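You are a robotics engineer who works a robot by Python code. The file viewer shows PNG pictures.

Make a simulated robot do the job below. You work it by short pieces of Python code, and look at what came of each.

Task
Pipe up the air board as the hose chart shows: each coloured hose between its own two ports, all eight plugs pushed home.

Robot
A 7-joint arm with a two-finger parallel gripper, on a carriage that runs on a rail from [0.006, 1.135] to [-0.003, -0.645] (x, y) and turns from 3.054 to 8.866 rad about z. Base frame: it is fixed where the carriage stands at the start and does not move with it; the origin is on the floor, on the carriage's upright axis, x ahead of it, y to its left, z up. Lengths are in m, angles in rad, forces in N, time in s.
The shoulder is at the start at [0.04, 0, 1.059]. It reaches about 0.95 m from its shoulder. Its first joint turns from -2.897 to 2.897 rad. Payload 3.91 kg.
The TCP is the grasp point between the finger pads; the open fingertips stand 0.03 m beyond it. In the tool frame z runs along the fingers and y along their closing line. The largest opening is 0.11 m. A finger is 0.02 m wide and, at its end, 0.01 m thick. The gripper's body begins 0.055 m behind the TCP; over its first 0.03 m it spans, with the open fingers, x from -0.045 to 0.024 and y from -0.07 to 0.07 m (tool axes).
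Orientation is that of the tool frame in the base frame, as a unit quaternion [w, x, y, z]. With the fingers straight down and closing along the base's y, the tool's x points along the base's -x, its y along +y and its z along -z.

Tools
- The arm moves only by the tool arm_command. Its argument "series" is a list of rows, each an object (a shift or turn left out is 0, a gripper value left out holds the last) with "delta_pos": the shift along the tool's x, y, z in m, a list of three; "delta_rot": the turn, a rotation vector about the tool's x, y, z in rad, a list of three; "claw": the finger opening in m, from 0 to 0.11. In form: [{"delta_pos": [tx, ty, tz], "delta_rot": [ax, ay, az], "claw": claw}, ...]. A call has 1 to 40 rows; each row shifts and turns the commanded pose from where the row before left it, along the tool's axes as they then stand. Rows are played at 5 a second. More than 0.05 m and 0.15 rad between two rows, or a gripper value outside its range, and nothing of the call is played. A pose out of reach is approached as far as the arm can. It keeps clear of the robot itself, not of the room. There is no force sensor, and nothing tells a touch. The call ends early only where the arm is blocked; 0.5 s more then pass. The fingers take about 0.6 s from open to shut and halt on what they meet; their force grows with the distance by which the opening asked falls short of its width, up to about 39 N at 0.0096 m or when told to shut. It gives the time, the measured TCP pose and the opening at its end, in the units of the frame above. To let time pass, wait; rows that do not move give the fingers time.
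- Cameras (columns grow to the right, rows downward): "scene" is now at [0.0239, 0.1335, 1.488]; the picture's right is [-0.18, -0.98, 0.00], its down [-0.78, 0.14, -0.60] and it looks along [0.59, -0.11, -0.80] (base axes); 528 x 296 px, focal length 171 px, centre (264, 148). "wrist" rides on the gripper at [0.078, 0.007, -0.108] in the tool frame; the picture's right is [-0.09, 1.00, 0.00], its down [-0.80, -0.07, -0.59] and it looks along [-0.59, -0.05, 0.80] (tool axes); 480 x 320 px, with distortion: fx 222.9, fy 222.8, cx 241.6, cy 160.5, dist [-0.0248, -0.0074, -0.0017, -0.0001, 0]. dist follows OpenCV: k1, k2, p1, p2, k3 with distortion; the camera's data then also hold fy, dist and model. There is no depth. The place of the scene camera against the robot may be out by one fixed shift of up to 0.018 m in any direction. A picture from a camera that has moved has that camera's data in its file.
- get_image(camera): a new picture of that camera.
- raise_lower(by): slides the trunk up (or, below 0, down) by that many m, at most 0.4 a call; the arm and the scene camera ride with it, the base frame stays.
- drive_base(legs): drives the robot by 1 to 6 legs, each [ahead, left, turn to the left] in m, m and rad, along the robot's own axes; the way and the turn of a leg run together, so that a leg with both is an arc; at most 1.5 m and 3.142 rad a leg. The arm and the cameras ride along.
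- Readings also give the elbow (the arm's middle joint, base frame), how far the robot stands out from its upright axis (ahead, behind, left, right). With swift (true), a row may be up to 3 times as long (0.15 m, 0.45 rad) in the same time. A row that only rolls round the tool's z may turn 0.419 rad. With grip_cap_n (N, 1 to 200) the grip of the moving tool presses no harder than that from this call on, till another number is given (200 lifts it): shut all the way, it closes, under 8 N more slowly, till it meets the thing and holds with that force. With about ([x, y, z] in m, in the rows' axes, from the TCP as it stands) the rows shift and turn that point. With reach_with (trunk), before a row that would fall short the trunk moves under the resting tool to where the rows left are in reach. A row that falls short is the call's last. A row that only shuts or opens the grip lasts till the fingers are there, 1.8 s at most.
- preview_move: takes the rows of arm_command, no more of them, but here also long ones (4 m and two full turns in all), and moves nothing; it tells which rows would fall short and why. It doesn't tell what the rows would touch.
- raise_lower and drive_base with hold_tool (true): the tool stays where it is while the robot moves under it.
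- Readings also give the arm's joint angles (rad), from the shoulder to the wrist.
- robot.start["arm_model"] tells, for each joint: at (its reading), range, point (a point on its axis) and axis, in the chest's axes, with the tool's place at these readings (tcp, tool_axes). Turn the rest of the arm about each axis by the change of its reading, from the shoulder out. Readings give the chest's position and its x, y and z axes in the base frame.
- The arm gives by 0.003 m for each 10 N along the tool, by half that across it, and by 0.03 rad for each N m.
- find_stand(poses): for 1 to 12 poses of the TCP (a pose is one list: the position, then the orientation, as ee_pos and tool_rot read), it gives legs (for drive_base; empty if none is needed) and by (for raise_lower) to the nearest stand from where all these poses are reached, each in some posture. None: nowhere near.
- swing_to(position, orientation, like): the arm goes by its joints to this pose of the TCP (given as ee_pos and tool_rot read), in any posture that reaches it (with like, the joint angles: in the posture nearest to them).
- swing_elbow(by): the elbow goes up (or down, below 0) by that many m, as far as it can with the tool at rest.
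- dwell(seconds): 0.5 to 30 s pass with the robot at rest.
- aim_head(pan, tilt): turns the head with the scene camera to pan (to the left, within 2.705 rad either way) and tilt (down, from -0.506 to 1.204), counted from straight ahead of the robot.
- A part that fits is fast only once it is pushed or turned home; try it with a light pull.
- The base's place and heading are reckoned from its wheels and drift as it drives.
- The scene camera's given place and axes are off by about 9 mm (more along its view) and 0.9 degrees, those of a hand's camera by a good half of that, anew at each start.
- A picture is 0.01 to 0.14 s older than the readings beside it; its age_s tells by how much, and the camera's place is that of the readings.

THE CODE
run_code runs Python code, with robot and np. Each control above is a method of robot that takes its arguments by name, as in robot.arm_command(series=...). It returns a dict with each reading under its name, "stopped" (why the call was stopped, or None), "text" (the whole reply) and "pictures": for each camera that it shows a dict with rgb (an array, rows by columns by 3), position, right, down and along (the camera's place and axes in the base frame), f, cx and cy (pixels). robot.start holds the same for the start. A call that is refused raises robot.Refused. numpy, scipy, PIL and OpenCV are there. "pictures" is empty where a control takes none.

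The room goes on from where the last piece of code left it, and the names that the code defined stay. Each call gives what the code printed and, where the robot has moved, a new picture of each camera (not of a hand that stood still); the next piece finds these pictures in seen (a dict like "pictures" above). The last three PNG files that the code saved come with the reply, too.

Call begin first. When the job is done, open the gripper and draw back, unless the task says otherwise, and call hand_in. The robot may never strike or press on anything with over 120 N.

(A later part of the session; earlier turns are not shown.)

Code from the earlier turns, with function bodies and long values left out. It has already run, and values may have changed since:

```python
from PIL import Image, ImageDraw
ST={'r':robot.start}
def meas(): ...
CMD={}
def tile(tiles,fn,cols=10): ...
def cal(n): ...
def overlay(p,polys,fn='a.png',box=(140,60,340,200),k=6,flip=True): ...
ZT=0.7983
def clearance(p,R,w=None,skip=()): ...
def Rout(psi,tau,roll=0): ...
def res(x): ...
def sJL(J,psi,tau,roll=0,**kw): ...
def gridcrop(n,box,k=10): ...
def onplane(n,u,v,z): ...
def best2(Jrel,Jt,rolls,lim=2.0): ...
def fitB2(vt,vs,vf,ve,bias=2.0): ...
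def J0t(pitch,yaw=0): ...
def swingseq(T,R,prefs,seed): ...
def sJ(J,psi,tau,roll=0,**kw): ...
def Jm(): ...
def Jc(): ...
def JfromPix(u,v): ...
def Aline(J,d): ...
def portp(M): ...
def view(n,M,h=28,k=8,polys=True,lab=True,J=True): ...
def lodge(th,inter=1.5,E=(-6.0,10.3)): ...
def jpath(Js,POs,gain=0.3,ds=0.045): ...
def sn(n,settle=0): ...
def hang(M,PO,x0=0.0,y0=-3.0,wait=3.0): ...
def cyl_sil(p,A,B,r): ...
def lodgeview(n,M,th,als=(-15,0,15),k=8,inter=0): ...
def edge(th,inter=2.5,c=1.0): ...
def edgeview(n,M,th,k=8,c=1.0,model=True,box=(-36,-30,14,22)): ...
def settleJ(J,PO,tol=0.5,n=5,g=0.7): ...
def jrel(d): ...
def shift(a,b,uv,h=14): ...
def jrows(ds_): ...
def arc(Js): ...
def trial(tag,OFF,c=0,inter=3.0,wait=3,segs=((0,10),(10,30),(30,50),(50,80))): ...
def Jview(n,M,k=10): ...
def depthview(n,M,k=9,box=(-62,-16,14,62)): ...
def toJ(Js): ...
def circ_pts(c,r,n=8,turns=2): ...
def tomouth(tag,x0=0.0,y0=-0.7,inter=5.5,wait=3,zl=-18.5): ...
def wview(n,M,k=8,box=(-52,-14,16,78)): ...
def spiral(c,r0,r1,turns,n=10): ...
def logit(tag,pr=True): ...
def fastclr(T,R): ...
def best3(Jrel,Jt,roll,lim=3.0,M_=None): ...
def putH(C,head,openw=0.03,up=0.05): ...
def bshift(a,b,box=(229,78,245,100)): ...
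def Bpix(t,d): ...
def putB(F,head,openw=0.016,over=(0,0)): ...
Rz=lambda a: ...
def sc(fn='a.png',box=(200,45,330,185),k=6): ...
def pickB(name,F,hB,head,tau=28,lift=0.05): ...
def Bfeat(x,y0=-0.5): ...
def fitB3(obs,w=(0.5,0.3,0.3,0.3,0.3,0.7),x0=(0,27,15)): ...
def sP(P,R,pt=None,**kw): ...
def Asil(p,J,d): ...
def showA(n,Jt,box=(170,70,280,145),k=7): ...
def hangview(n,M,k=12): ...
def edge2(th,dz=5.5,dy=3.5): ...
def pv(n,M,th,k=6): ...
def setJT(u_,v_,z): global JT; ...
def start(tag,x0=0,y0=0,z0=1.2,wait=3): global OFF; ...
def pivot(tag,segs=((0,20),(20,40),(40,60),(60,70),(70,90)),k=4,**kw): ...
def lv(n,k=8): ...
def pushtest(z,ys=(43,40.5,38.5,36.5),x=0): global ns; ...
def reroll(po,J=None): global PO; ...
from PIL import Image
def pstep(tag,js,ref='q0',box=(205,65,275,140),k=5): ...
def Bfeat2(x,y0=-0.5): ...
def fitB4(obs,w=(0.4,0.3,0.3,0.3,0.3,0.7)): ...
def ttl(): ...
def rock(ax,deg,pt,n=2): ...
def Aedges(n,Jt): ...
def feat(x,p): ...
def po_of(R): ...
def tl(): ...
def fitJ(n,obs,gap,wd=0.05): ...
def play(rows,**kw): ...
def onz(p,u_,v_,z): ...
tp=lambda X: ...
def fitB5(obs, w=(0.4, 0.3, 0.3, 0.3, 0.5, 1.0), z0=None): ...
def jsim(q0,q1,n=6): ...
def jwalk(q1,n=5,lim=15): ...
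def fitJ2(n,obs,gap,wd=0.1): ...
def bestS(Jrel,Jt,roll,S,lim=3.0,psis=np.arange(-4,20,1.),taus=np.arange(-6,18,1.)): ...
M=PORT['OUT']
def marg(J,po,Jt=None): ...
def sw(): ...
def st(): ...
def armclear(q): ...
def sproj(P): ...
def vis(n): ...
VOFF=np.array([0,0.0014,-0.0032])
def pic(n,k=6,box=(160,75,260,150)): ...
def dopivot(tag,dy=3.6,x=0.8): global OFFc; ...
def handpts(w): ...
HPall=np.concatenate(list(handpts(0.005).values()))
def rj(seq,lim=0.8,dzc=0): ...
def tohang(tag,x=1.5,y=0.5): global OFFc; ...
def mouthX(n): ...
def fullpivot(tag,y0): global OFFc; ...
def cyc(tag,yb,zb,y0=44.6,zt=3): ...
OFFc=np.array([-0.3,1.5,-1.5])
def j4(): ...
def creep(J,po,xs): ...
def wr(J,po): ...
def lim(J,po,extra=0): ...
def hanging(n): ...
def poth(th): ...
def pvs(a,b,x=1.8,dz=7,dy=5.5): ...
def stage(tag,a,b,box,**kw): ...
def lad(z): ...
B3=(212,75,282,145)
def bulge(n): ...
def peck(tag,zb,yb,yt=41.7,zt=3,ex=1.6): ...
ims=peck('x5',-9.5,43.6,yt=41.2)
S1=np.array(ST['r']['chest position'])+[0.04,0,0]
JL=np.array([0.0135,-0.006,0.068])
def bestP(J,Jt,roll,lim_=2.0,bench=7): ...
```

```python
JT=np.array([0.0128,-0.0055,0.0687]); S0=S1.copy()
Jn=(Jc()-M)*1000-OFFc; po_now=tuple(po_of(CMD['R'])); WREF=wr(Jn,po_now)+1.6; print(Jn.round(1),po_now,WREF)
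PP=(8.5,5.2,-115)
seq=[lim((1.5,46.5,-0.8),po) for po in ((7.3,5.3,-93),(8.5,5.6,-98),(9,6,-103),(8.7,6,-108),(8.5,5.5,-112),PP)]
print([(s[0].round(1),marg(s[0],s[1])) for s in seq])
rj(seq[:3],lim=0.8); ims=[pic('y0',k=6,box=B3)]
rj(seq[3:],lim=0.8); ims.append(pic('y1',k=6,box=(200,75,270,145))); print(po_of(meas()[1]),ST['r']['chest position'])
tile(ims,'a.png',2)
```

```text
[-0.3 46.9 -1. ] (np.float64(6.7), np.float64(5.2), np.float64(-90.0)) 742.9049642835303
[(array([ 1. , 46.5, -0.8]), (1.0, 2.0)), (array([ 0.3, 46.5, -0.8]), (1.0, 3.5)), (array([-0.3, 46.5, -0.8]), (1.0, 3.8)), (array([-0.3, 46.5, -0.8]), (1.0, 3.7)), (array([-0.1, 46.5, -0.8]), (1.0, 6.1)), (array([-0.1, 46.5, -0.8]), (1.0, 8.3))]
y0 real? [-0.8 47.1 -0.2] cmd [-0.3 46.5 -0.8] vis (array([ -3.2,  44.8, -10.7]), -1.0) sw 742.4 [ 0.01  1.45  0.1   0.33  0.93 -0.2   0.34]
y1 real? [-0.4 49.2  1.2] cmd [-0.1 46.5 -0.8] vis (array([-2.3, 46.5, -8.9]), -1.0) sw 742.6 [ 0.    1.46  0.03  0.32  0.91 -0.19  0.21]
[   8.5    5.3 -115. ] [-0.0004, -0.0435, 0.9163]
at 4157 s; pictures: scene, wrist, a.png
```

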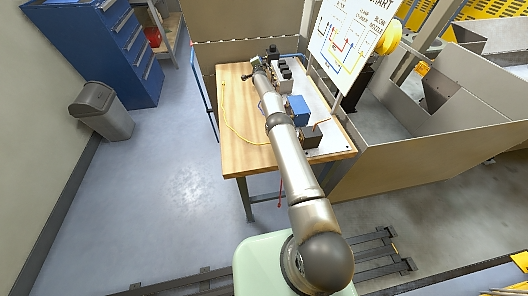

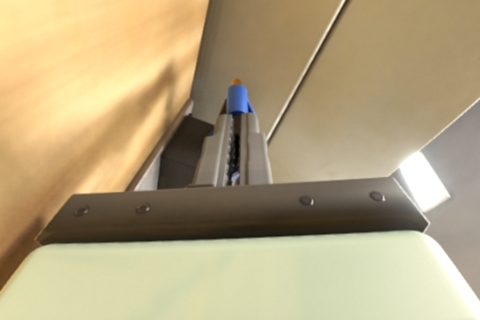

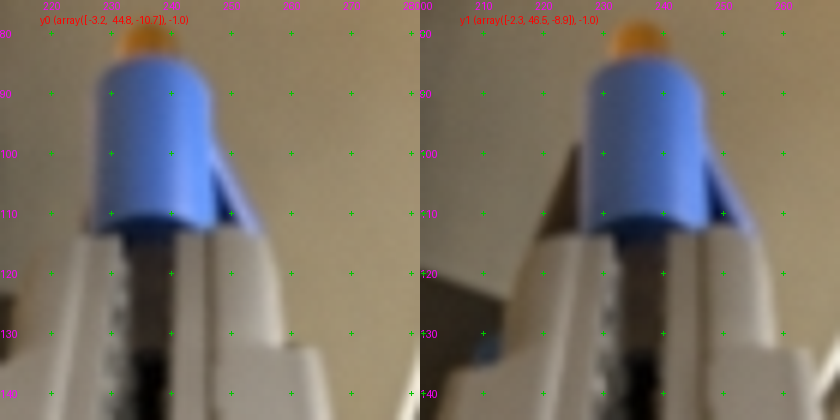

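```python
def Aover(n,Jt,dep=4.3,k=9,box=(200,75,262,145)):
    p=cal(n); J=p['t']+p['Rt']@np.array(Jt); Mv=M+VOFF+[0.0014,-0.0008,0.001]; d=Mv-J; d/=np.linalg.norm(d)
    im=overlay(p,Asil(p,J,d)+portp(Mv)[:2],None,box=box,k=k,flip=False); ImageDraw.Draw(im).text((2,2),'%s %s'%(n,((J-Mv)*1000).round(1)),fill=(255,0,0)); return im
ims=[Aover('y1',JT)]
def pushto(tag,y,z=-1.0,x=1.5):
    rj([lim((x,y,z),PP)]); sn(tag); lg=((Jm()-M-VOFF)*1000-((Jc()-M)*1000-OFFc)).round(1)
    print(tag,y,'lag',lg,'B',bshift('y1',tag,box=(228,76,246,110)).round(2),'j4',j4(),'w',ST['r']['grip_width'],po_of(meas()[1])); return gridcrop(tag,(200,75,262,145),9)
ims.append(pushto('y2',45.0)); ims.append(pushto('y3',43.7))
tile(ims,'a.png',3)
```

```text
y2 45.0 lag [-0.3  2.8 -0.1] B [-0.03  0.01] j4 0.304 w 0.0051 [   8.5    5.5 -114.9]
y3 43.7 lag [-0.2  3.4  2.6] B [-0.05  0.  ] j4 0.319 w 0.0051 [   8.5    5.3 -115. ]
at 4158 s; pictures: scene, wrist, a.png
```

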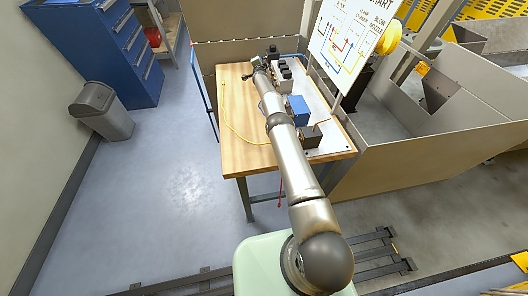

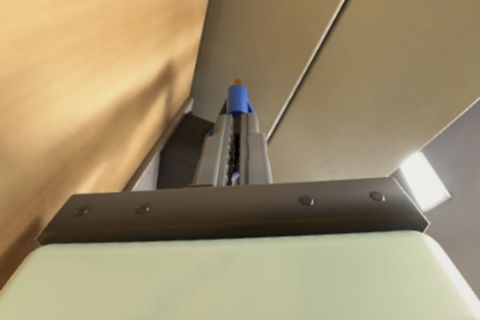

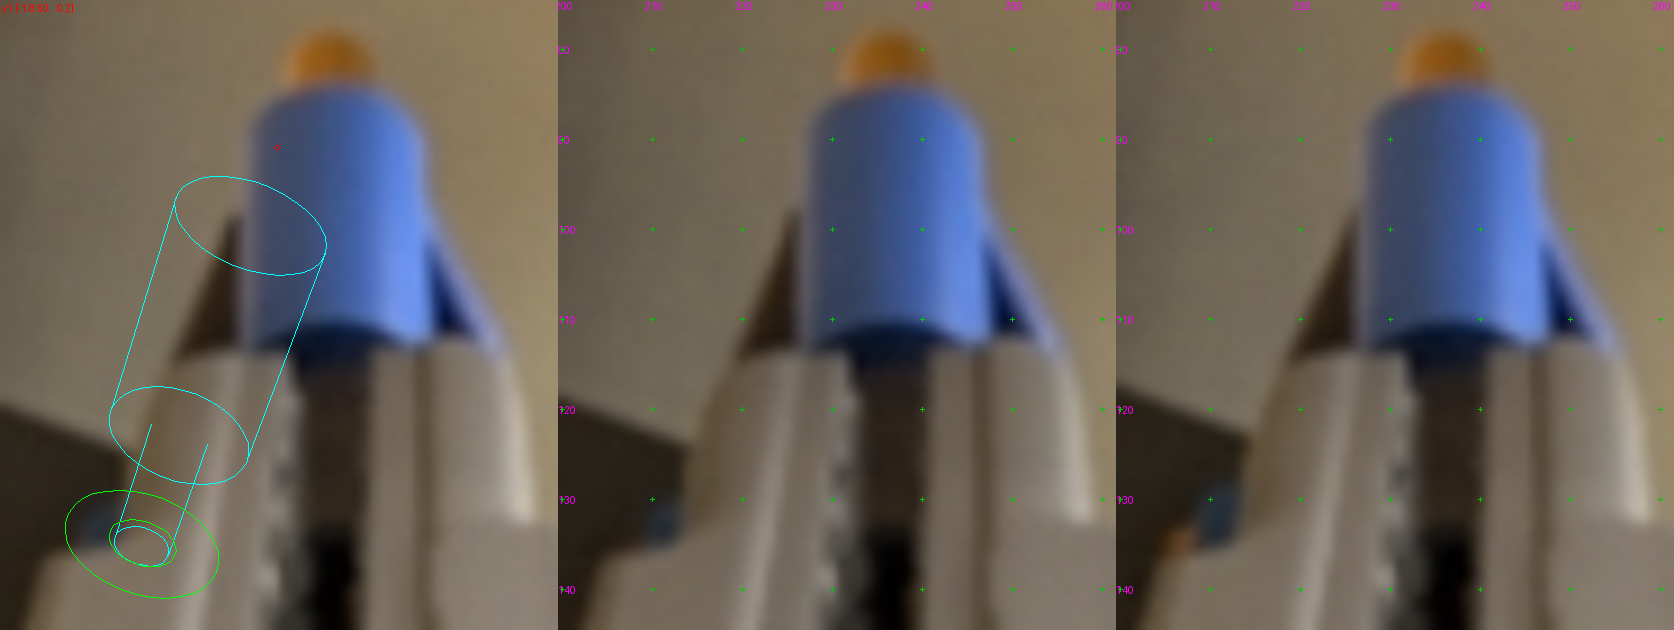

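```python
JT=np.array([0.0116,0.0,0.0692]); Jn=(Jc()-M)*1000-OFFc; print(Jn.round(1),((Jm()-M-VOFF)*1000).round(1))
for po in ((9,5.5,-102),(9.5,5.5,-102),(10.5,5.5,-102),(8,6.5,-106),(7,7,-108)): print(po,marg((0,46,-3),po),marg((0,41,-3),po),round(wr((0,44,0),po)-WREF,1))
PP=(10,5.6,-102)
rj([lim((1.5,45.0,3),(9,5.5,-110)),lim((1.5,45.3,0.5),(9.6,5.6,-105)),lim((1.5,45.5,-0.5),PP)]); ims=[pushto('y4',45.4,z=-0.5),Aover('y4',JT)]
tile(ims,'a.png',2)
```

```text
[ 1.1 44.8  4.4] [ 0.9 48.2  7.1]
(9, 5.5, -102) (1.6, 2.3) (1.6, -1.3) -0.8
(9.5, 5.5, -102) (1.3, 2.3) (1.3, -0.2) -0.5
(10.5, 5.5, -102) (0.7, 2.3) (0.7, 2.2) 0.1
(8, 6.5, -106) (1.7, 0.6) (1.6, -4.4) -0.8
(7, 7, -108) (1.8, -2.0) (1.7, -3.1) -0.9
y4 45.4 lag [-0.4  0.1 -0.4] B [-0.03 -0.11] j4 0.258 w 0.0051 [  10.     5.8 -102.1]
at 4160 s; pictures: scene, wrist, a.png
```

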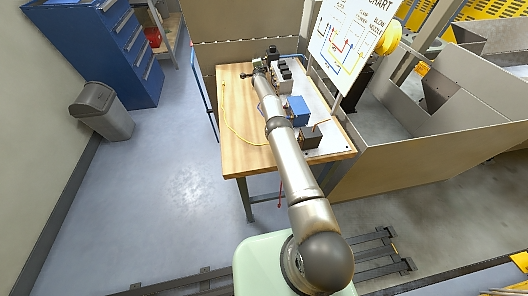

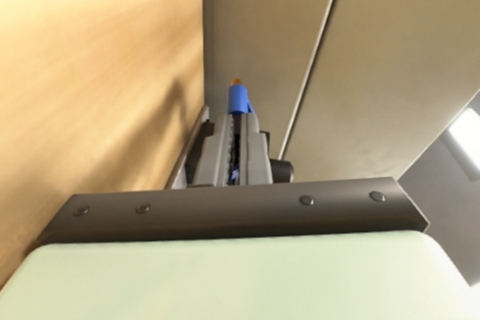

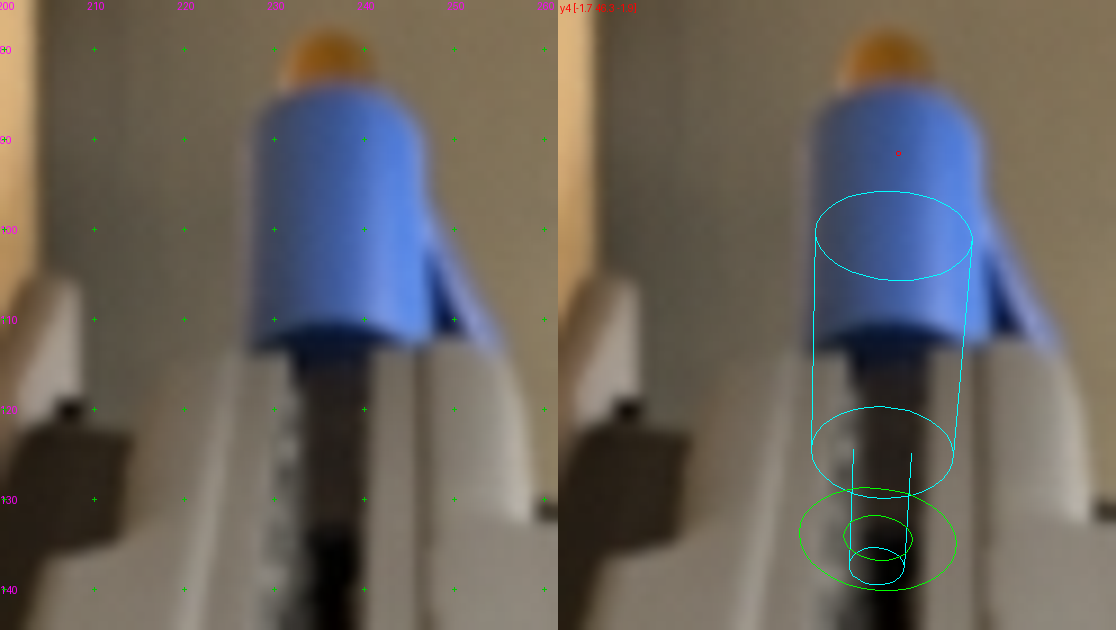

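```python
WREF-=0.7; PP=(10.5,5.7,-102)
def pushto(tag,y,z=-0.5,x=1.5,ref='y4'):
    rj([lim((x,y,z),PP)]); return report(tag,ref)
def report(tag,ref='y4'):
    sn(tag); c=(Jc()-M)*1000-OFFc; lg=((Jm()-M-VOFF)*1000-c).round(1)
    print(tag,'cmd',c.round(1),'lag',lg,'B',bshift(ref,tag,box=(228,76,246,110)).round(2),'j4',j4(),'w',ST['r']['grip_width'],po_of(meas()[1]),ST['r']['chest position'][2]); return gridcrop(tag,(200,70,275,145),7)
ims=[pushto('y5',44.0),pushto('y6',42.7),pushto('y7',41.5)]
tile(ims,'a.png',3)
```

```text
y5 cmd [-0.9 44.  -0.5] lag [0.3 0.2 0.7] B [-0.09 -0.  ] j4 0.272 w 0.0051 [  10.3    5.8 -102. ] 0.9195
y6 cmd [-0.9 42.7 -0.5] lag [ 0.1 -0.2  0.4] B [-0.14 -0.04] j4 0.279 w 0.0051 [  10.3    5.9 -102.1] 0.9196
y7 cmd [-0.9 41.5 -0.5] lag [ 0.1  1.7 -0.5] B [-0.14 -0.11] j4 0.281 w 0.0051 [  10.1    5.9 -102.1] 0.9195
at 4162 s; pictures: scene, wrist, a.png
```

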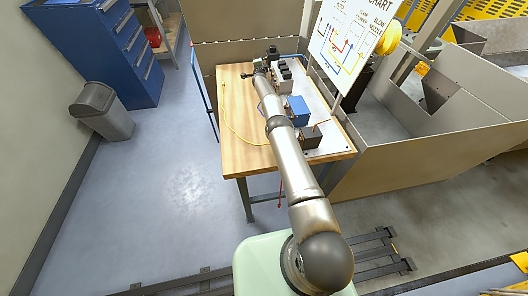

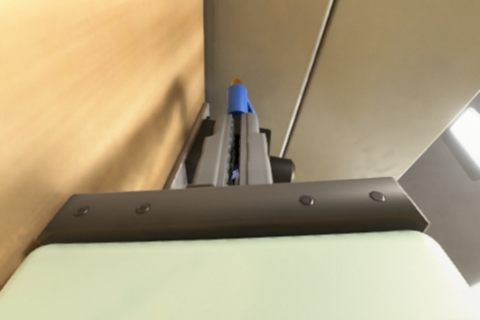

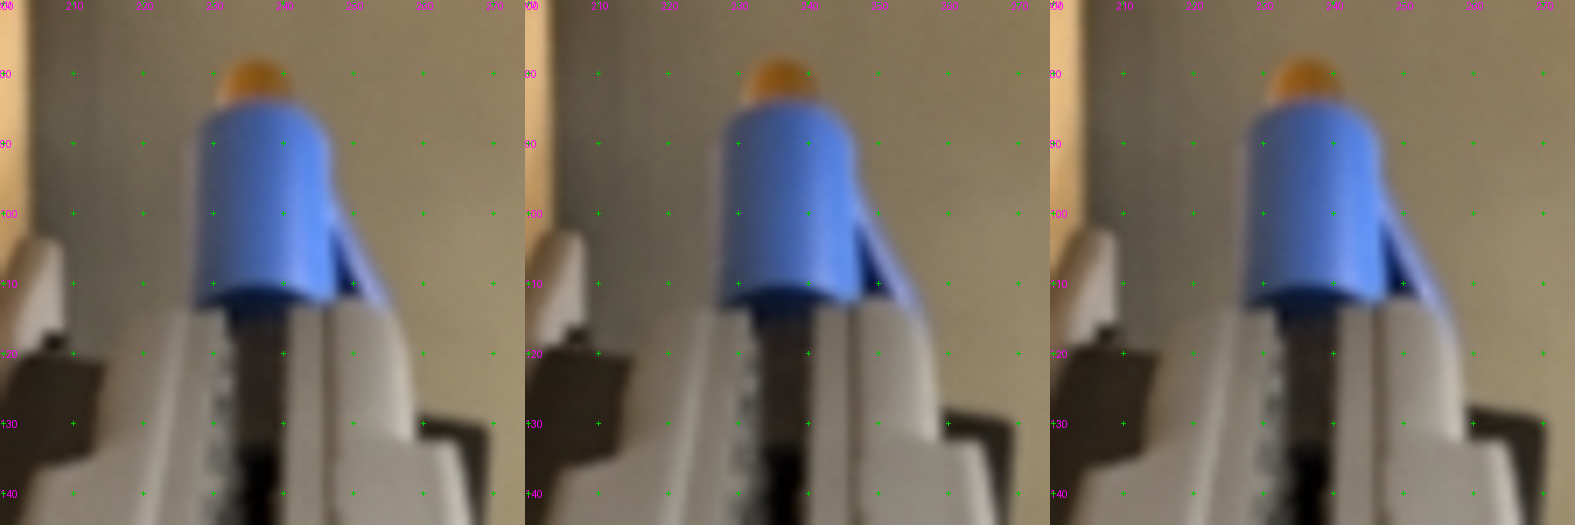

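```python
import inspect
ims=[report('y5')]
print(clearance(CMD['p'],CMD['R'])[:4], WREF, S0)
PP=(10.9,5.7,-102)
ims.append(pushto('y6',40.5))
print(clearance(CMD['p'],CMD['R'])[:4]); st()
tile(ims,'a.png') if False else None
w=sum(i.width for i in ims); o=Image.new('RGB',(w,ims[0].height)); x=0
for i in ims: o.paste(i,(x,0)); x+=i.width
o.save('a.png')
```

```text
y5 cmd [-0.9 41.5 -0.5] lag [ 0.1  1.7 -0.5] B [-0.12 -0.12] j4 0.281 w 0.0051 [  10.1    5.9 -102.1] 0.9195
[(3.8, 'body', 'bench'), (4.2, 'body', 'cSUPPLY'), (11.0, 'body', 'cGRIP'), (20.1, 'body', 'valve')] 742.2049642835302 [ 0.0395 -0.0435  0.9164]
y6 cmd [-1.2 40.5 -0.5] lag [-0.8  1.8  0.8] B [-0.18 -0.29] j4 0.333 w 0.0051 [  10.4    6.  -102. ] 0.9196
[(3.8, 'body', 'bench'), (4.1, 'body', 'cSUPPLY'), (11.1, 'body', 'cGRIP'), (20.0, 'body', 'valve')]
J [-2.  43.7 -2.9] cmd [-1.5 42.  -2. ] po [  10.4    6.  -102. ] q [ 0.    1.46  0.06  0.33  0.96 -0.23  0.37] sw 742.4 [-0.0014 -0.0449  0.9196]
at 4162 s; pictures: scene, wrist, a.png
```

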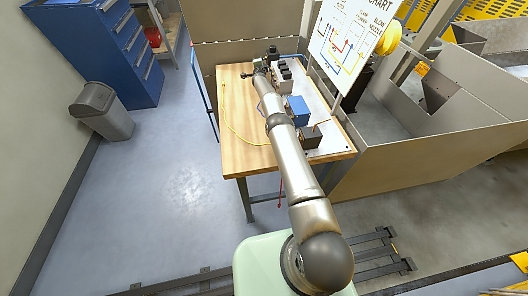

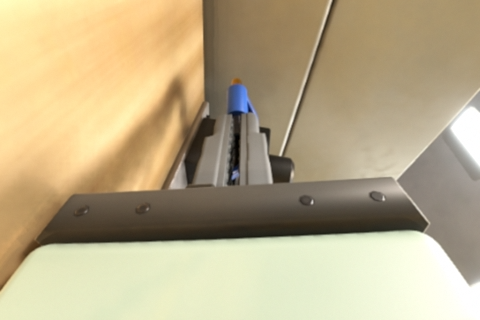

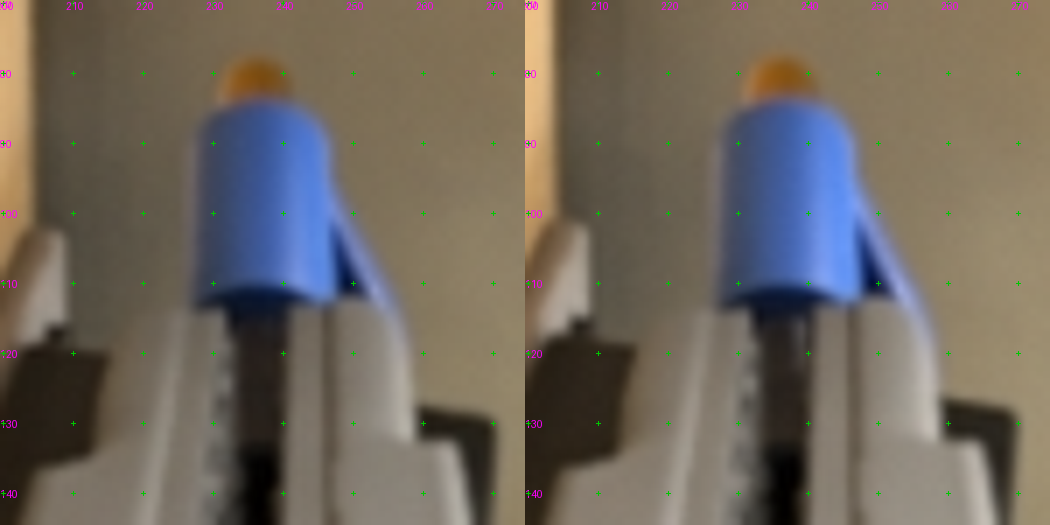

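```python
def pz(z,psi=None): 
    return (PP[0] if psi is None else psi, 5.7+max(0,-0.5-z)*0.42, PP[2])
def wig(tag,y,r=3.5,cx=-1.0,cz=-0.5,turns=2,rx=None):
    rx=r if rx is None else rx
    seq=[]
    for t in np.arange(0,2*np.pi*turns,2*np.pi/8):
        J=(cx+rx*np.cos(t),y,cz+r*np.sin(t)); seq.append(lim(J,pz(J[2])))
    seq.append(lim((1.5,y,cz),pz(cz)))
    rj(seq); return report(tag)
print([ (np.round(lim((-1+3.5*np.cos(t),40.0,-0.5+3.5*np.sin(t)),pz(-0.5+3.5*np.sin(t)))[0],1)) for t in np.arange(0,6.2,np.pi/4)])
PP=(11.1,5.7,-102)
ims=[pushto('y7',39.7)]
ims.append(wig('y8',39.7))
tile(ims,'a.png',2); st()
```

```text
[array([-1.2, 40. , -0.5]), array([-1.1, 40. ,  2. ]), array([-1., 40.,  3.]), array([-3.5, 40. ,  2. ]), array([-4.5, 40. , -0.5]), array([-3.5, 40. , -3. ]), array([-1.9, 40. , -4. ]), array([-1.6, 40. , -3. ])]
y7 cmd [-1.3 39.7 -0.5] lag [-0.9  1.6  0.2] B [-0.13 -0.45] j4 0.335 w 0.0051 [  10.6    6.  -102. ] 0.9195
y8 cmd [-1.3 39.7 -0.5] lag [-1.2  0.6  0.1] B [-0.21 -0.58] j4 0.349 w 0.0051 [  10.8    6.1 -101.8] 0.9196
J [-2.5 41.7 -3.6] cmd [-1.6 41.2 -2. ] po [  10.8    6.1 -101.8] q [ 0.    1.46  0.04  0.35  0.97 -0.23  0.38] sw 741.9 [-0.0015 -0.0449  0.9196]
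at 4167 s; pictures: scene, wrist, a.png
```

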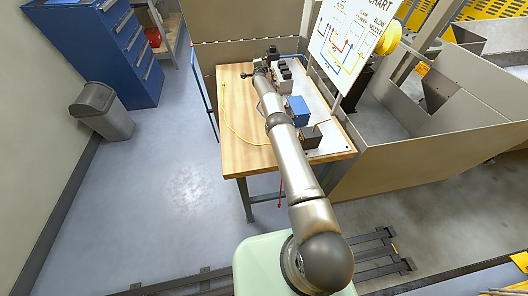

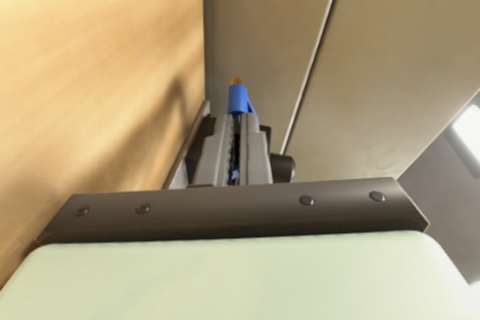

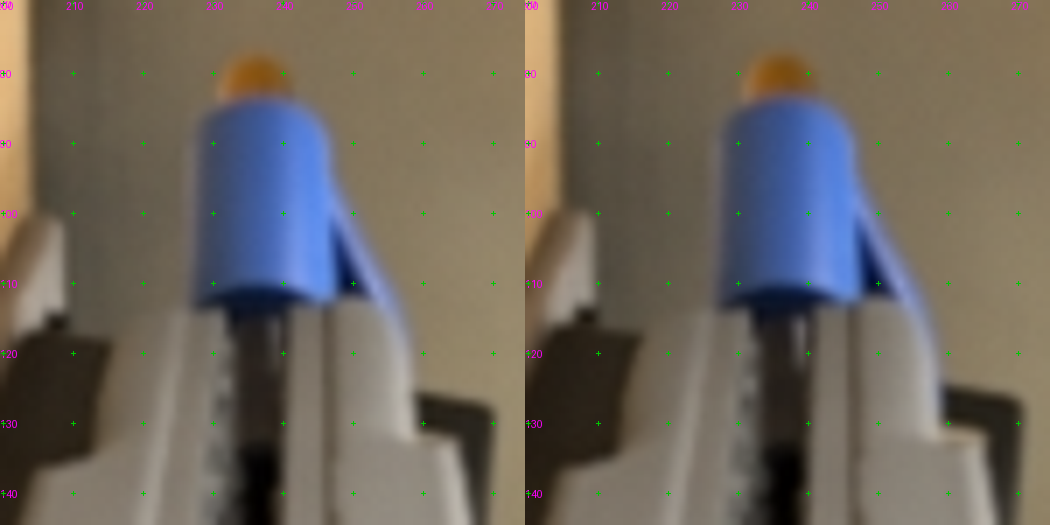

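```python
PP=(11.5,5.7,-102)
ims=[pushto('y9',38.5)]
ims.append(wig('y10',38.5))
tile(ims,'a.png',2); st(); print(clearance(CMD['p'],CMD['R'])[:3])
```

```text
y9 cmd [-1.6 38.5 -0.5] lag [-1.   1.5 -0.3] B [-0.24 -0.7 ] j4 0.358 w 0.0052 [  10.7    5.8 -101.9] 0.9195
y10 cmd [-1.6 38.5 -0.5] lag [ 0.   1.2 -0. ] B [-0.27 -0.95] j4 0.316 w 0.0051 [  11.1    5.9 -101.8] 0.9195
J [-1.6 41.1 -3.7] cmd [-1.9 40.  -2. ] po [  11.1    5.9 -101.8] q [-0.    1.47  0.03  0.32  1.03 -0.23  0.33] sw 742.7 [-0.0014 -0.045   0.9195]
[(3.5, 'body', 'cSUPPLY'), (3.8, 'body', 'bench'), (10.6, 'body', 'cGRIP')]
at 4171 s; pictures: scene, wrist, a.png
```

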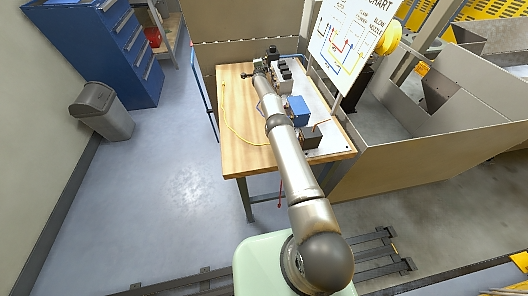

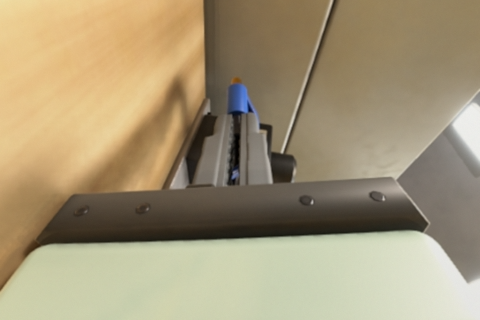

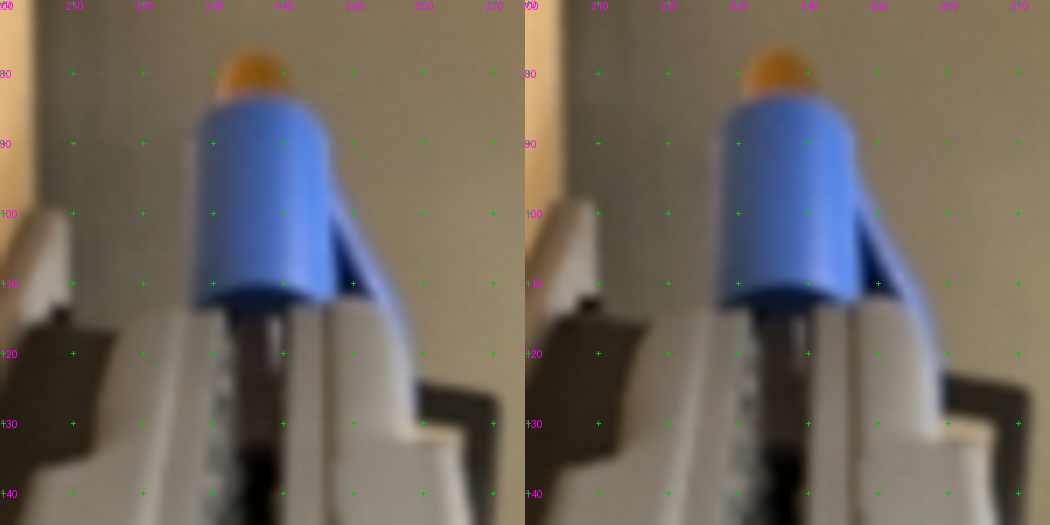

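```python
PP=(11.5,5.7,-102)
ims=[pushto('y11',37.2)]
ims.append(wig('y12',37.2,r=4.0,rx=2.5))
tile(ims,'a.png',2); st(); print(clearance(CMD['p'],CMD['R'])[:3], clearance(*meas())[:3])
```

```text
Traceback (most recent call last):
  File "code547", line 2, in <module>
    ims=[pushto('y11',37.2)]
         ~~~~~~^^^^^^^^^^^^
  File "code542", line 3, in pushto
    rj([lim((x,y,z),PP)]); return report(tag,ref)
    ~~^^^^^^^^^^^^^^^^^^^
  File "code510", line 6, in rj
    if c[0]<lim: raise Unsafe(str((J,po,c)))
                 ^^^^^^^^^^^^^^^^^^^^^^^^^^^
Unsafe: (array([-1.6224, 37.2   , -0.5   ]), (11.5, 5.7, -102), (0.7, 'body', 'cSUPPLY'))
at 4171 s; pictures: none, as the robot has not moved
```

```python
PP=(11.7,5.7,-102)
ims=[pushto('y11',37.2)]
ims.append(wig('y12',37.2,r=4.0,rx=2.0,cx=-1.5))
tile(ims,'a.png',2); st(); print(clearance(CMD['p'],CMD['R'])[:3], clearance(*meas())[:3])
```

```text
y11 cmd [-1.8 37.2 -0.5] lag [-0.6  0.5  1.5] B [-0.27 -0.96] j4 0.321 w 0.0051 [  11.4    6.  -101.8] 0.9196
y12 cmd [-1.8 37.2 -0.5] lag [-1.1  1.2  0.5] B [-0.27 -0.89] j4 0.346 w 0.0051 [  11.4    5.7 -102. ] 0.9196
J [-2.9 39.8 -3.2] cmd [-2.1 38.7 -2. ] po [  11.4    5.7 -102. ] q [-0.    1.46  0.01  0.35  0.99 -0.24  0.39] sw 742.0 [-0.0015 -0.045   0.9196]
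[(2.7, 'body', 'cSUPPLY'), (3.8, 'body', 'bench'), (9.8, 'body', 'cGRIP')] [(2.6, 'body', 'bench'), (3.1, 'body', 'cSUPPLY'), (9.9, 'body', 'cGRIP')]
at 4175 s; pictures: scene, wrist, a.png
```

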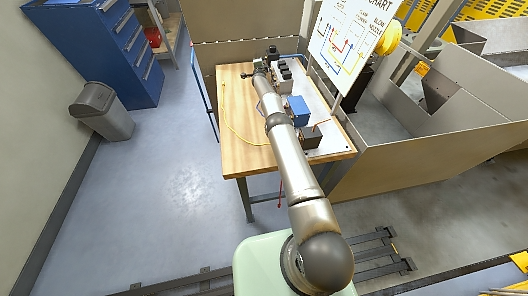

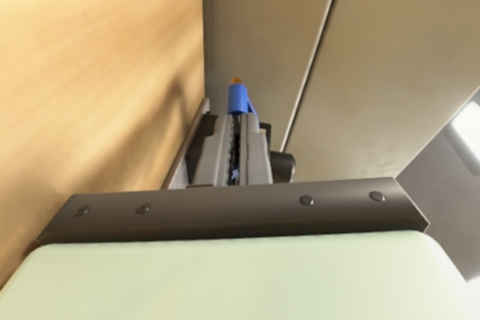

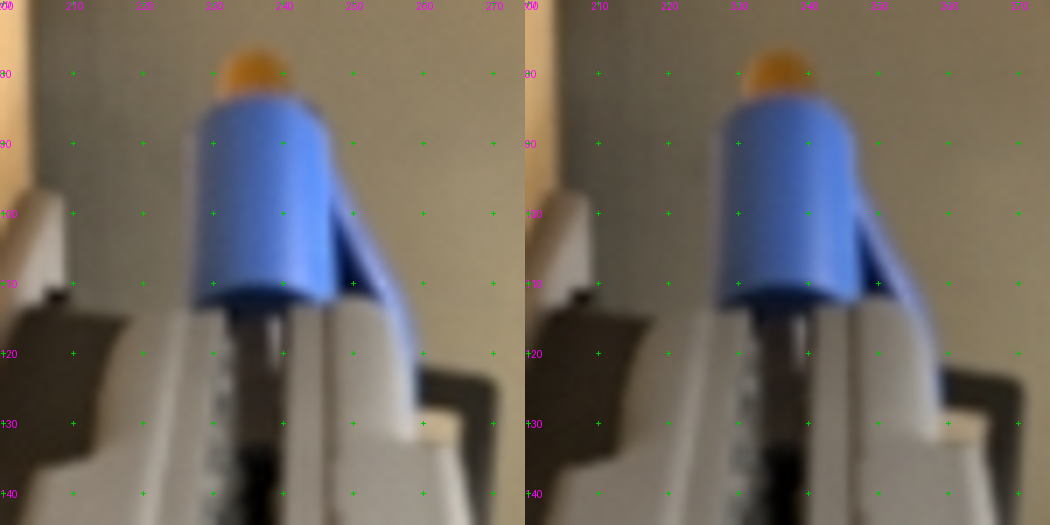

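```python
PP=(12.2,5.7,-102)
ims=[pushto('y13',35.9)]
ims.append(wig('y14',35.9,r=4.0,rx=2.0,cx=-1.8))
tile(ims,'a.png',2); st(); print(clearance(CMD['p'],CMD['R'])[:3], clearance(*meas())[:3])
```

```text
y13 cmd [-2.2 35.9 -0.5] lag [-0.8  0.6 -0.2] B [-0.32 -0.91] j4 0.342 w 0.0051 [  12.     5.9 -102. ] 0.9196
y14 cmd [-2.2 35.9 -0.5] lag [-1.5 -0.1  0.6] B [-0.29 -0.92] j4 0.363 w 0.0051 [  12.3    5.9 -102. ] 0.9196
J [-3.7 37.2 -3.1] cmd [-2.5 37.4 -2. ] po [  12.3    5.9 -102. ] q [-0.01  1.45 -0.01  0.36  1.02 -0.26  0.38] sw 741.5 [-0.0015 -0.0449  0.9196]
[(2.5, 'body', 'cSUPPLY'), (3.8, 'body', 'bench'), (9.8, 'body', 'cGRIP')] [(2.5, 'body', 'cSUPPLY'), (3.0, 'body', 'bench'), (9.5, 'body', 'cGRIP')]
at 4179 s; pictures: scene, wrist, a.png
```

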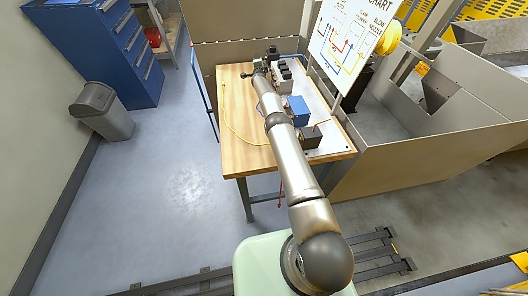

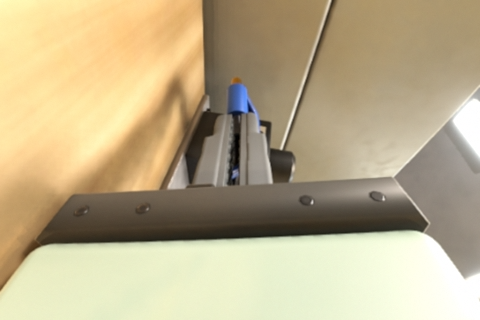

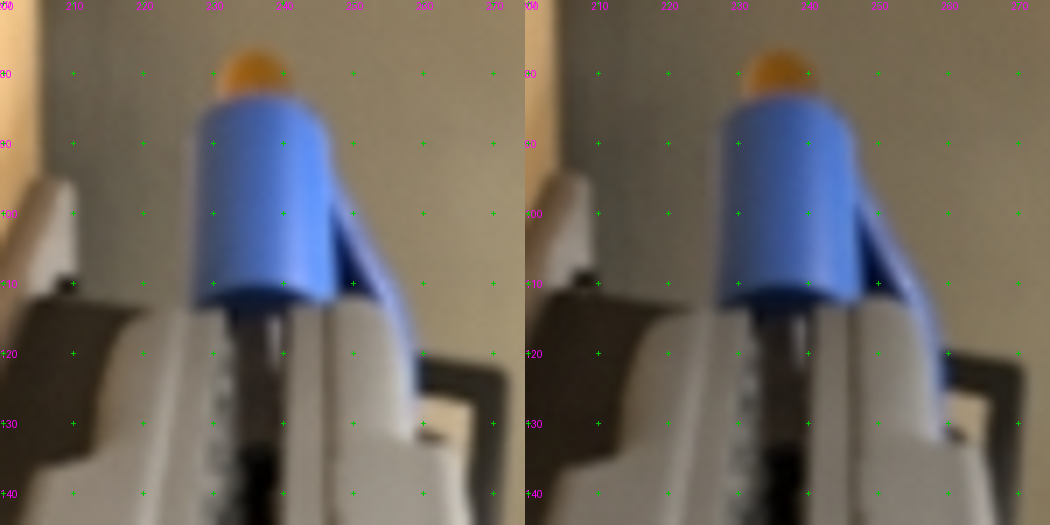

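```python
PP=(12.7,5.7,-102)
ims=[pushto('y15',34.6)]
PP=(13.2,5.7,-102)
ims.append(pushto('y16',33.3))
tile(ims,'a.png',2); st(); print(clearance(CMD['p'],CMD['R'])[:3], clearance(*meas())[:3])
```

```text
y15 cmd [-2.6 34.6 -0.5] lag [-1.1  1.   0.4] B [-0.25 -0.97] j4 0.358 w 0.0051 [  12.4    5.9 -102.1] 0.9196
y16 cmd [-3.  33.3 -0.5] lag [-0.7  1.4  0. ] B [-0.35 -1.01] j4 0.339 w 0.0051 [  13.     6.  -102.1] 0.9195
J [-3.7 36.1 -3.7] cmd [-3.3 34.8 -2. ] po [  13.     6.  -102.1] q [-0.01  1.46  0.01  0.34  1.1  -0.26  0.29] sw 742.2 [-0.0014 -0.0448  0.9195]
[(2.3, 'body', 'cSUPPLY'), (3.8, 'body', 'bench'), (9.8, 'body', 'cGRIP')] [(2.8, 'body', 'bench'), (3.1, 'body', 'cSUPPLY'), (10.5, 'body', 'cGRIP')]
at 4181 s; pictures: scene, wrist, a.png
```

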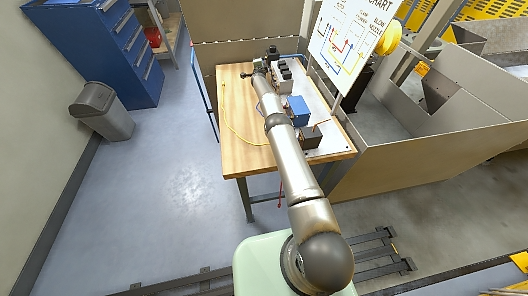

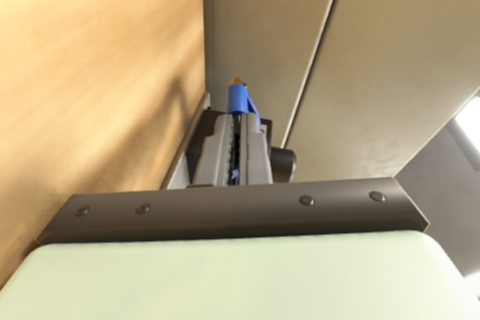

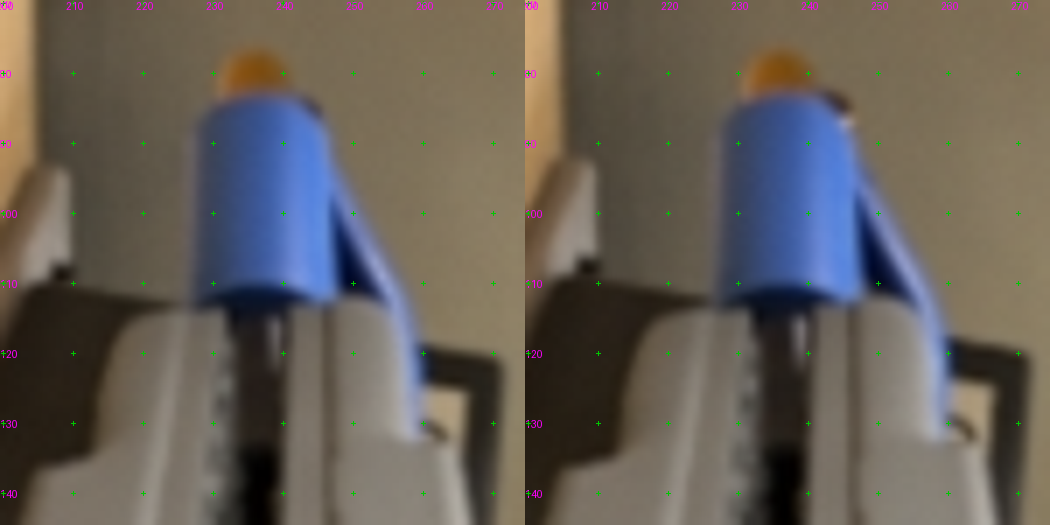

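```python
PP=(12.2,5.7,-102)
ims=[pushto('y17',36.5)]
tile(ims,'a.png',1)
def best(J,roll,cl=2.5,clb=5.0,ps=np.arange(4,16,0.25),ts=np.arange(3,14,0.5)):
    out=[]
    for psi in ps:
        for tau in ts:
            out.append((wr(J,(psi,tau,roll)),psi,tau))
    out.sort()
    for w_,psi,tau in out:
        R1=Rout(psi,tau,roll); T=M+np.array(J)/1000-R1@JT
        if fastclr(T,R1)<cl-1: continue
        c=clearance(T,R1)
        if c[0][0]>=cl and min(x[0] for x in c if x[2]=='bench')>=clb: return (psi,tau,roll),round(w_-WREF,1),c[:2]
for roll in (-95,-88,-80,-70,-60,-50,-42):
    print(best((0,37.5,-0.5),roll))
```

```text
y17 cmd [-2.2 36.5 -0.5] lag [-1.1 -0.   0.4] B [-0.31 -1.09] j4 0.351 w 0.0051 [  12.1    5.8 -102.1] 0.9195
((np.float64(11.25), np.float64(5.5), -95), 1.3, [(2.5, 'body', 'cSUPPLY'), (5.3, 'body', 'bench')])
((np.float64(10.5), np.float64(6.0), -88), 0.8, [(2.5, 'body', 'cSUPPLY'), (6.0, 'body', 'bench')])
((np.float64(10.5), np.float64(7.5), -80), 1.2, [(2.8, 'body', 'cSUPPLY'), (5.4, 'body', 'bench')])
((np.float64(10.25), np.float64(9.0), -70), 1.6, [(2.5, 'body', 'cSUPPLY'), (5.5, 'body', 'bench')])
((np.float64(11.5), np.float64(9.5), -60), 2.6, [(2.7, 'body', 'cSUPPLY'), (5.3, 'body', 'bench')])
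((np.float64(11.75), np.float64(9.5), -50), 2.9, [(2.8, 'body', 'cSUPPLY'), (6.0, 'body', 'bench')])
((np.float64(10.5), np.float64(8.5), -42), 1.6, [(3.0, 'body', 'cSUPPLY'), (5.7, 'body', 'bench')])
at 4185 s; pictures: scene, wrist, a.png
```

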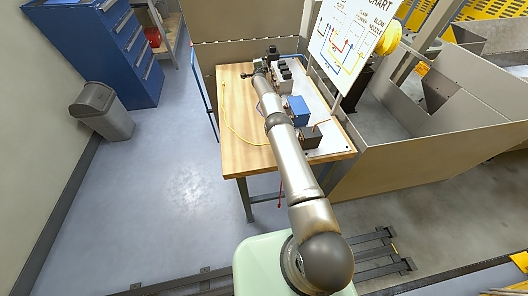

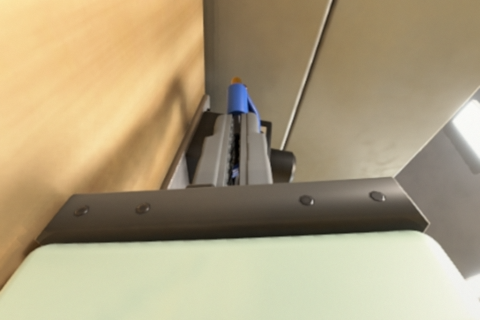

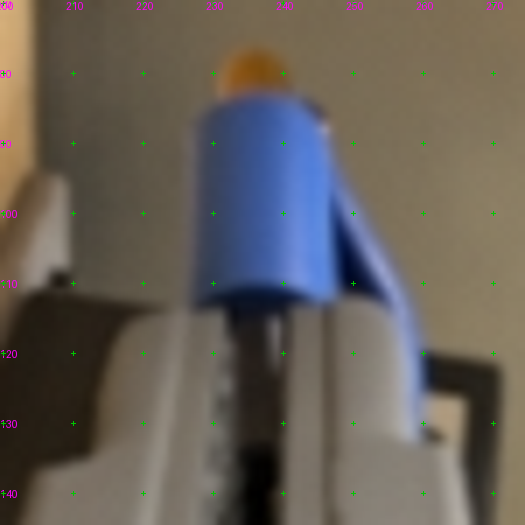

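```python
ims=[]
seq=[(11.25,5.7,-95),(10.6,6.2,-88),(10.5,7.5,-80)]
rj([lim((1.5,37.5,-0.5),p_) for p_ in seq]); sn('r1'); st(); ims.append(depthview('r1',M+VOFF,k=7))
rj([lim((1.5,37.5,-0.5),p_) for p_ in [(10.4,8.3,-75),(10.4,9,-70)]]); sn('r2'); st(); ims.append(depthview('r2',M+VOFF,k=7))
tile(ims,'a.png',2)
```

```text
J [-1.9 39.3 -2.2] cmd [-1.5 39.  -2. ] po [ 10.    7.7 -80.3] q [ 0.02  1.45  0.1   0.34  1.04 -0.2   0.63] sw 742.2 [-0.0016 -0.045   0.9195]
J [-3.4 39.6 -3.8] cmd [-2. 39. -2.] po [ 10.2   9.1 -70.3] q [ 0.03  1.44  0.17  0.36  1.11 -0.21  0.68] sw 741.6 [-0.0015 -0.045   0.9195]
at 4188 s; pictures: scene, wrist, a.png
```

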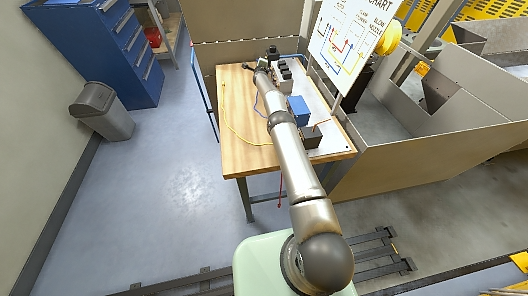

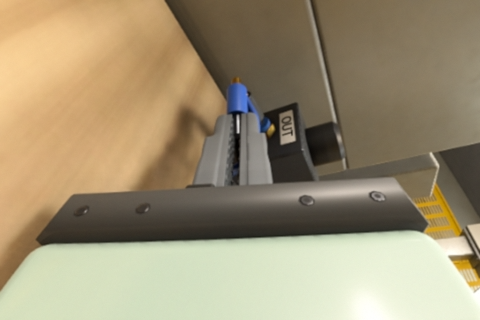

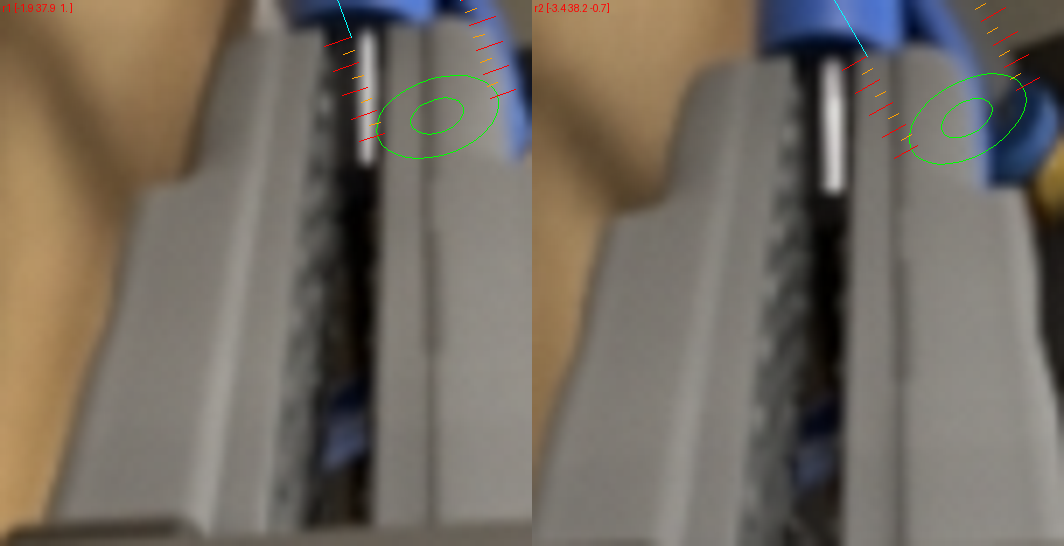

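```python
ims=[gridcrop('r2',(205,65,295,155),6)]
rj([lim((1.5,37.8,-0.5),p_) for p_ in [(11,9.3,-65),(11.5,9.5,-60),(11.7,9.5,-55),(11.7,9.5,-50)]]); sn('r3'); st(); ims.append(gridcrop('r3',(205,65,295,155),6))
rj([lim((1.5,37.8,-0.5),p_) for p_ in [(11.2,9,-46),(10.5,8.5,-42)]]); sn('r4'); st(); ims.append(gridcrop('r4',(205,65,295,155),6))
tile(ims,'a.png',3)
depthview('r4',M+VOFF,k=9).save('b.png')
```

```text
J [-5.2 38.1 -1.8] cmd [-3.1 39.3 -2. ] po [ 11.6   9.6 -50.2] q [ 0.04  1.43  0.25  0.39  1.09 -0.26  0.98] sw 740.8 [-0.0014 -0.045   0.9196]
J [-4.2 39.3 -2.8] cmd [-1.9 39.3 -2. ] po [ 10.3   8.7 -42.3] q [ 0.04  1.44  0.26  0.39  0.93 -0.25  1.25] sw 740.5 [-0.0015 -0.0451  0.9196]
at 4192 s; pictures: scene, wrist, a.png, b.png
```

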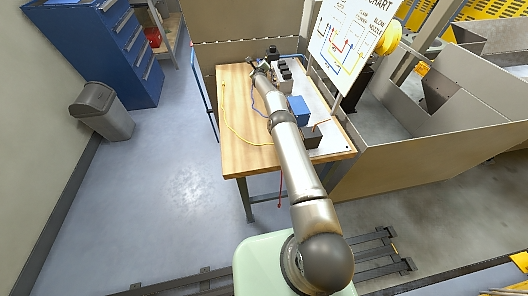

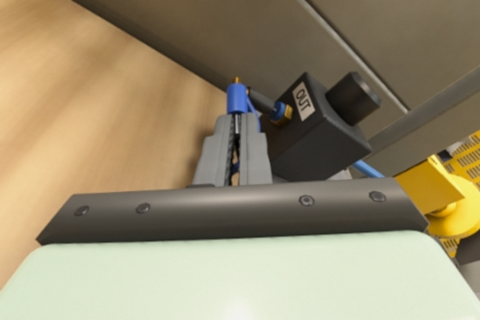

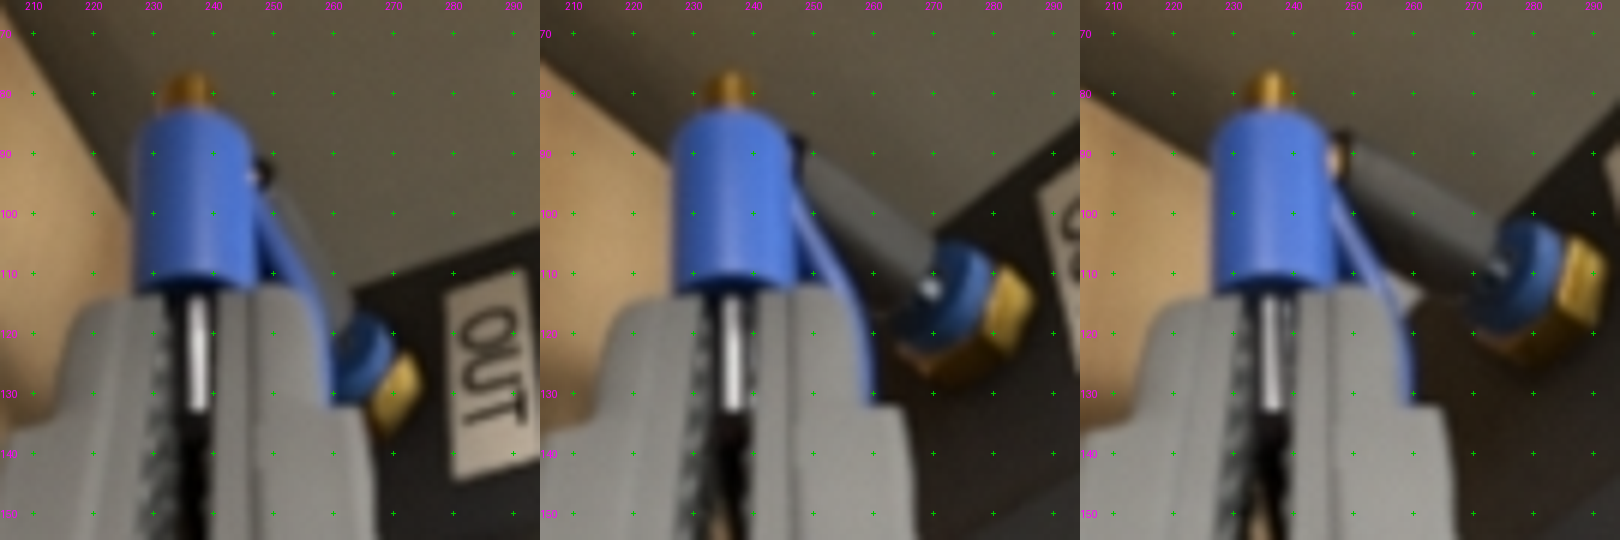

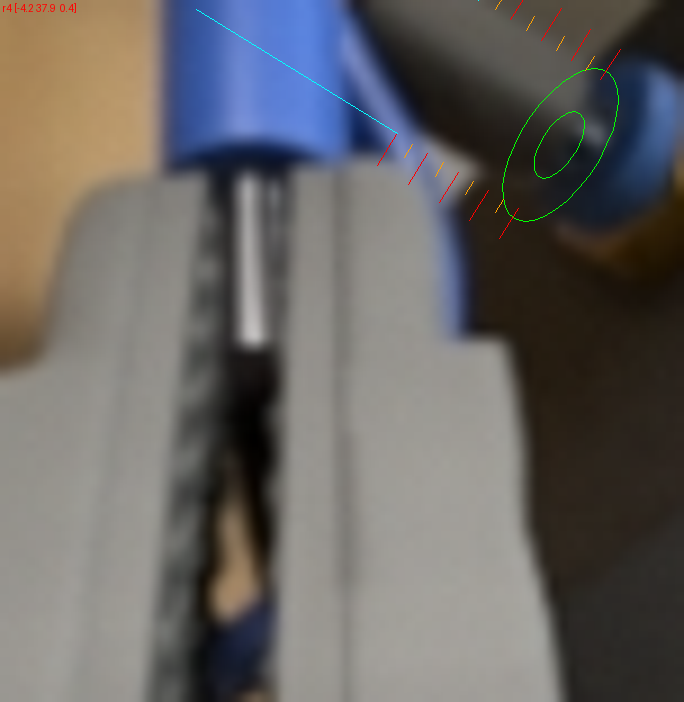

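```python
a=depthview('r4',M,k=12,box=(-45,-32,22,25)); b=gridcrop('r4',(235,78,302,135),12)
tile([a,b],'a.png',2)
```

```text
at 4192 s; pictures: a.png
```

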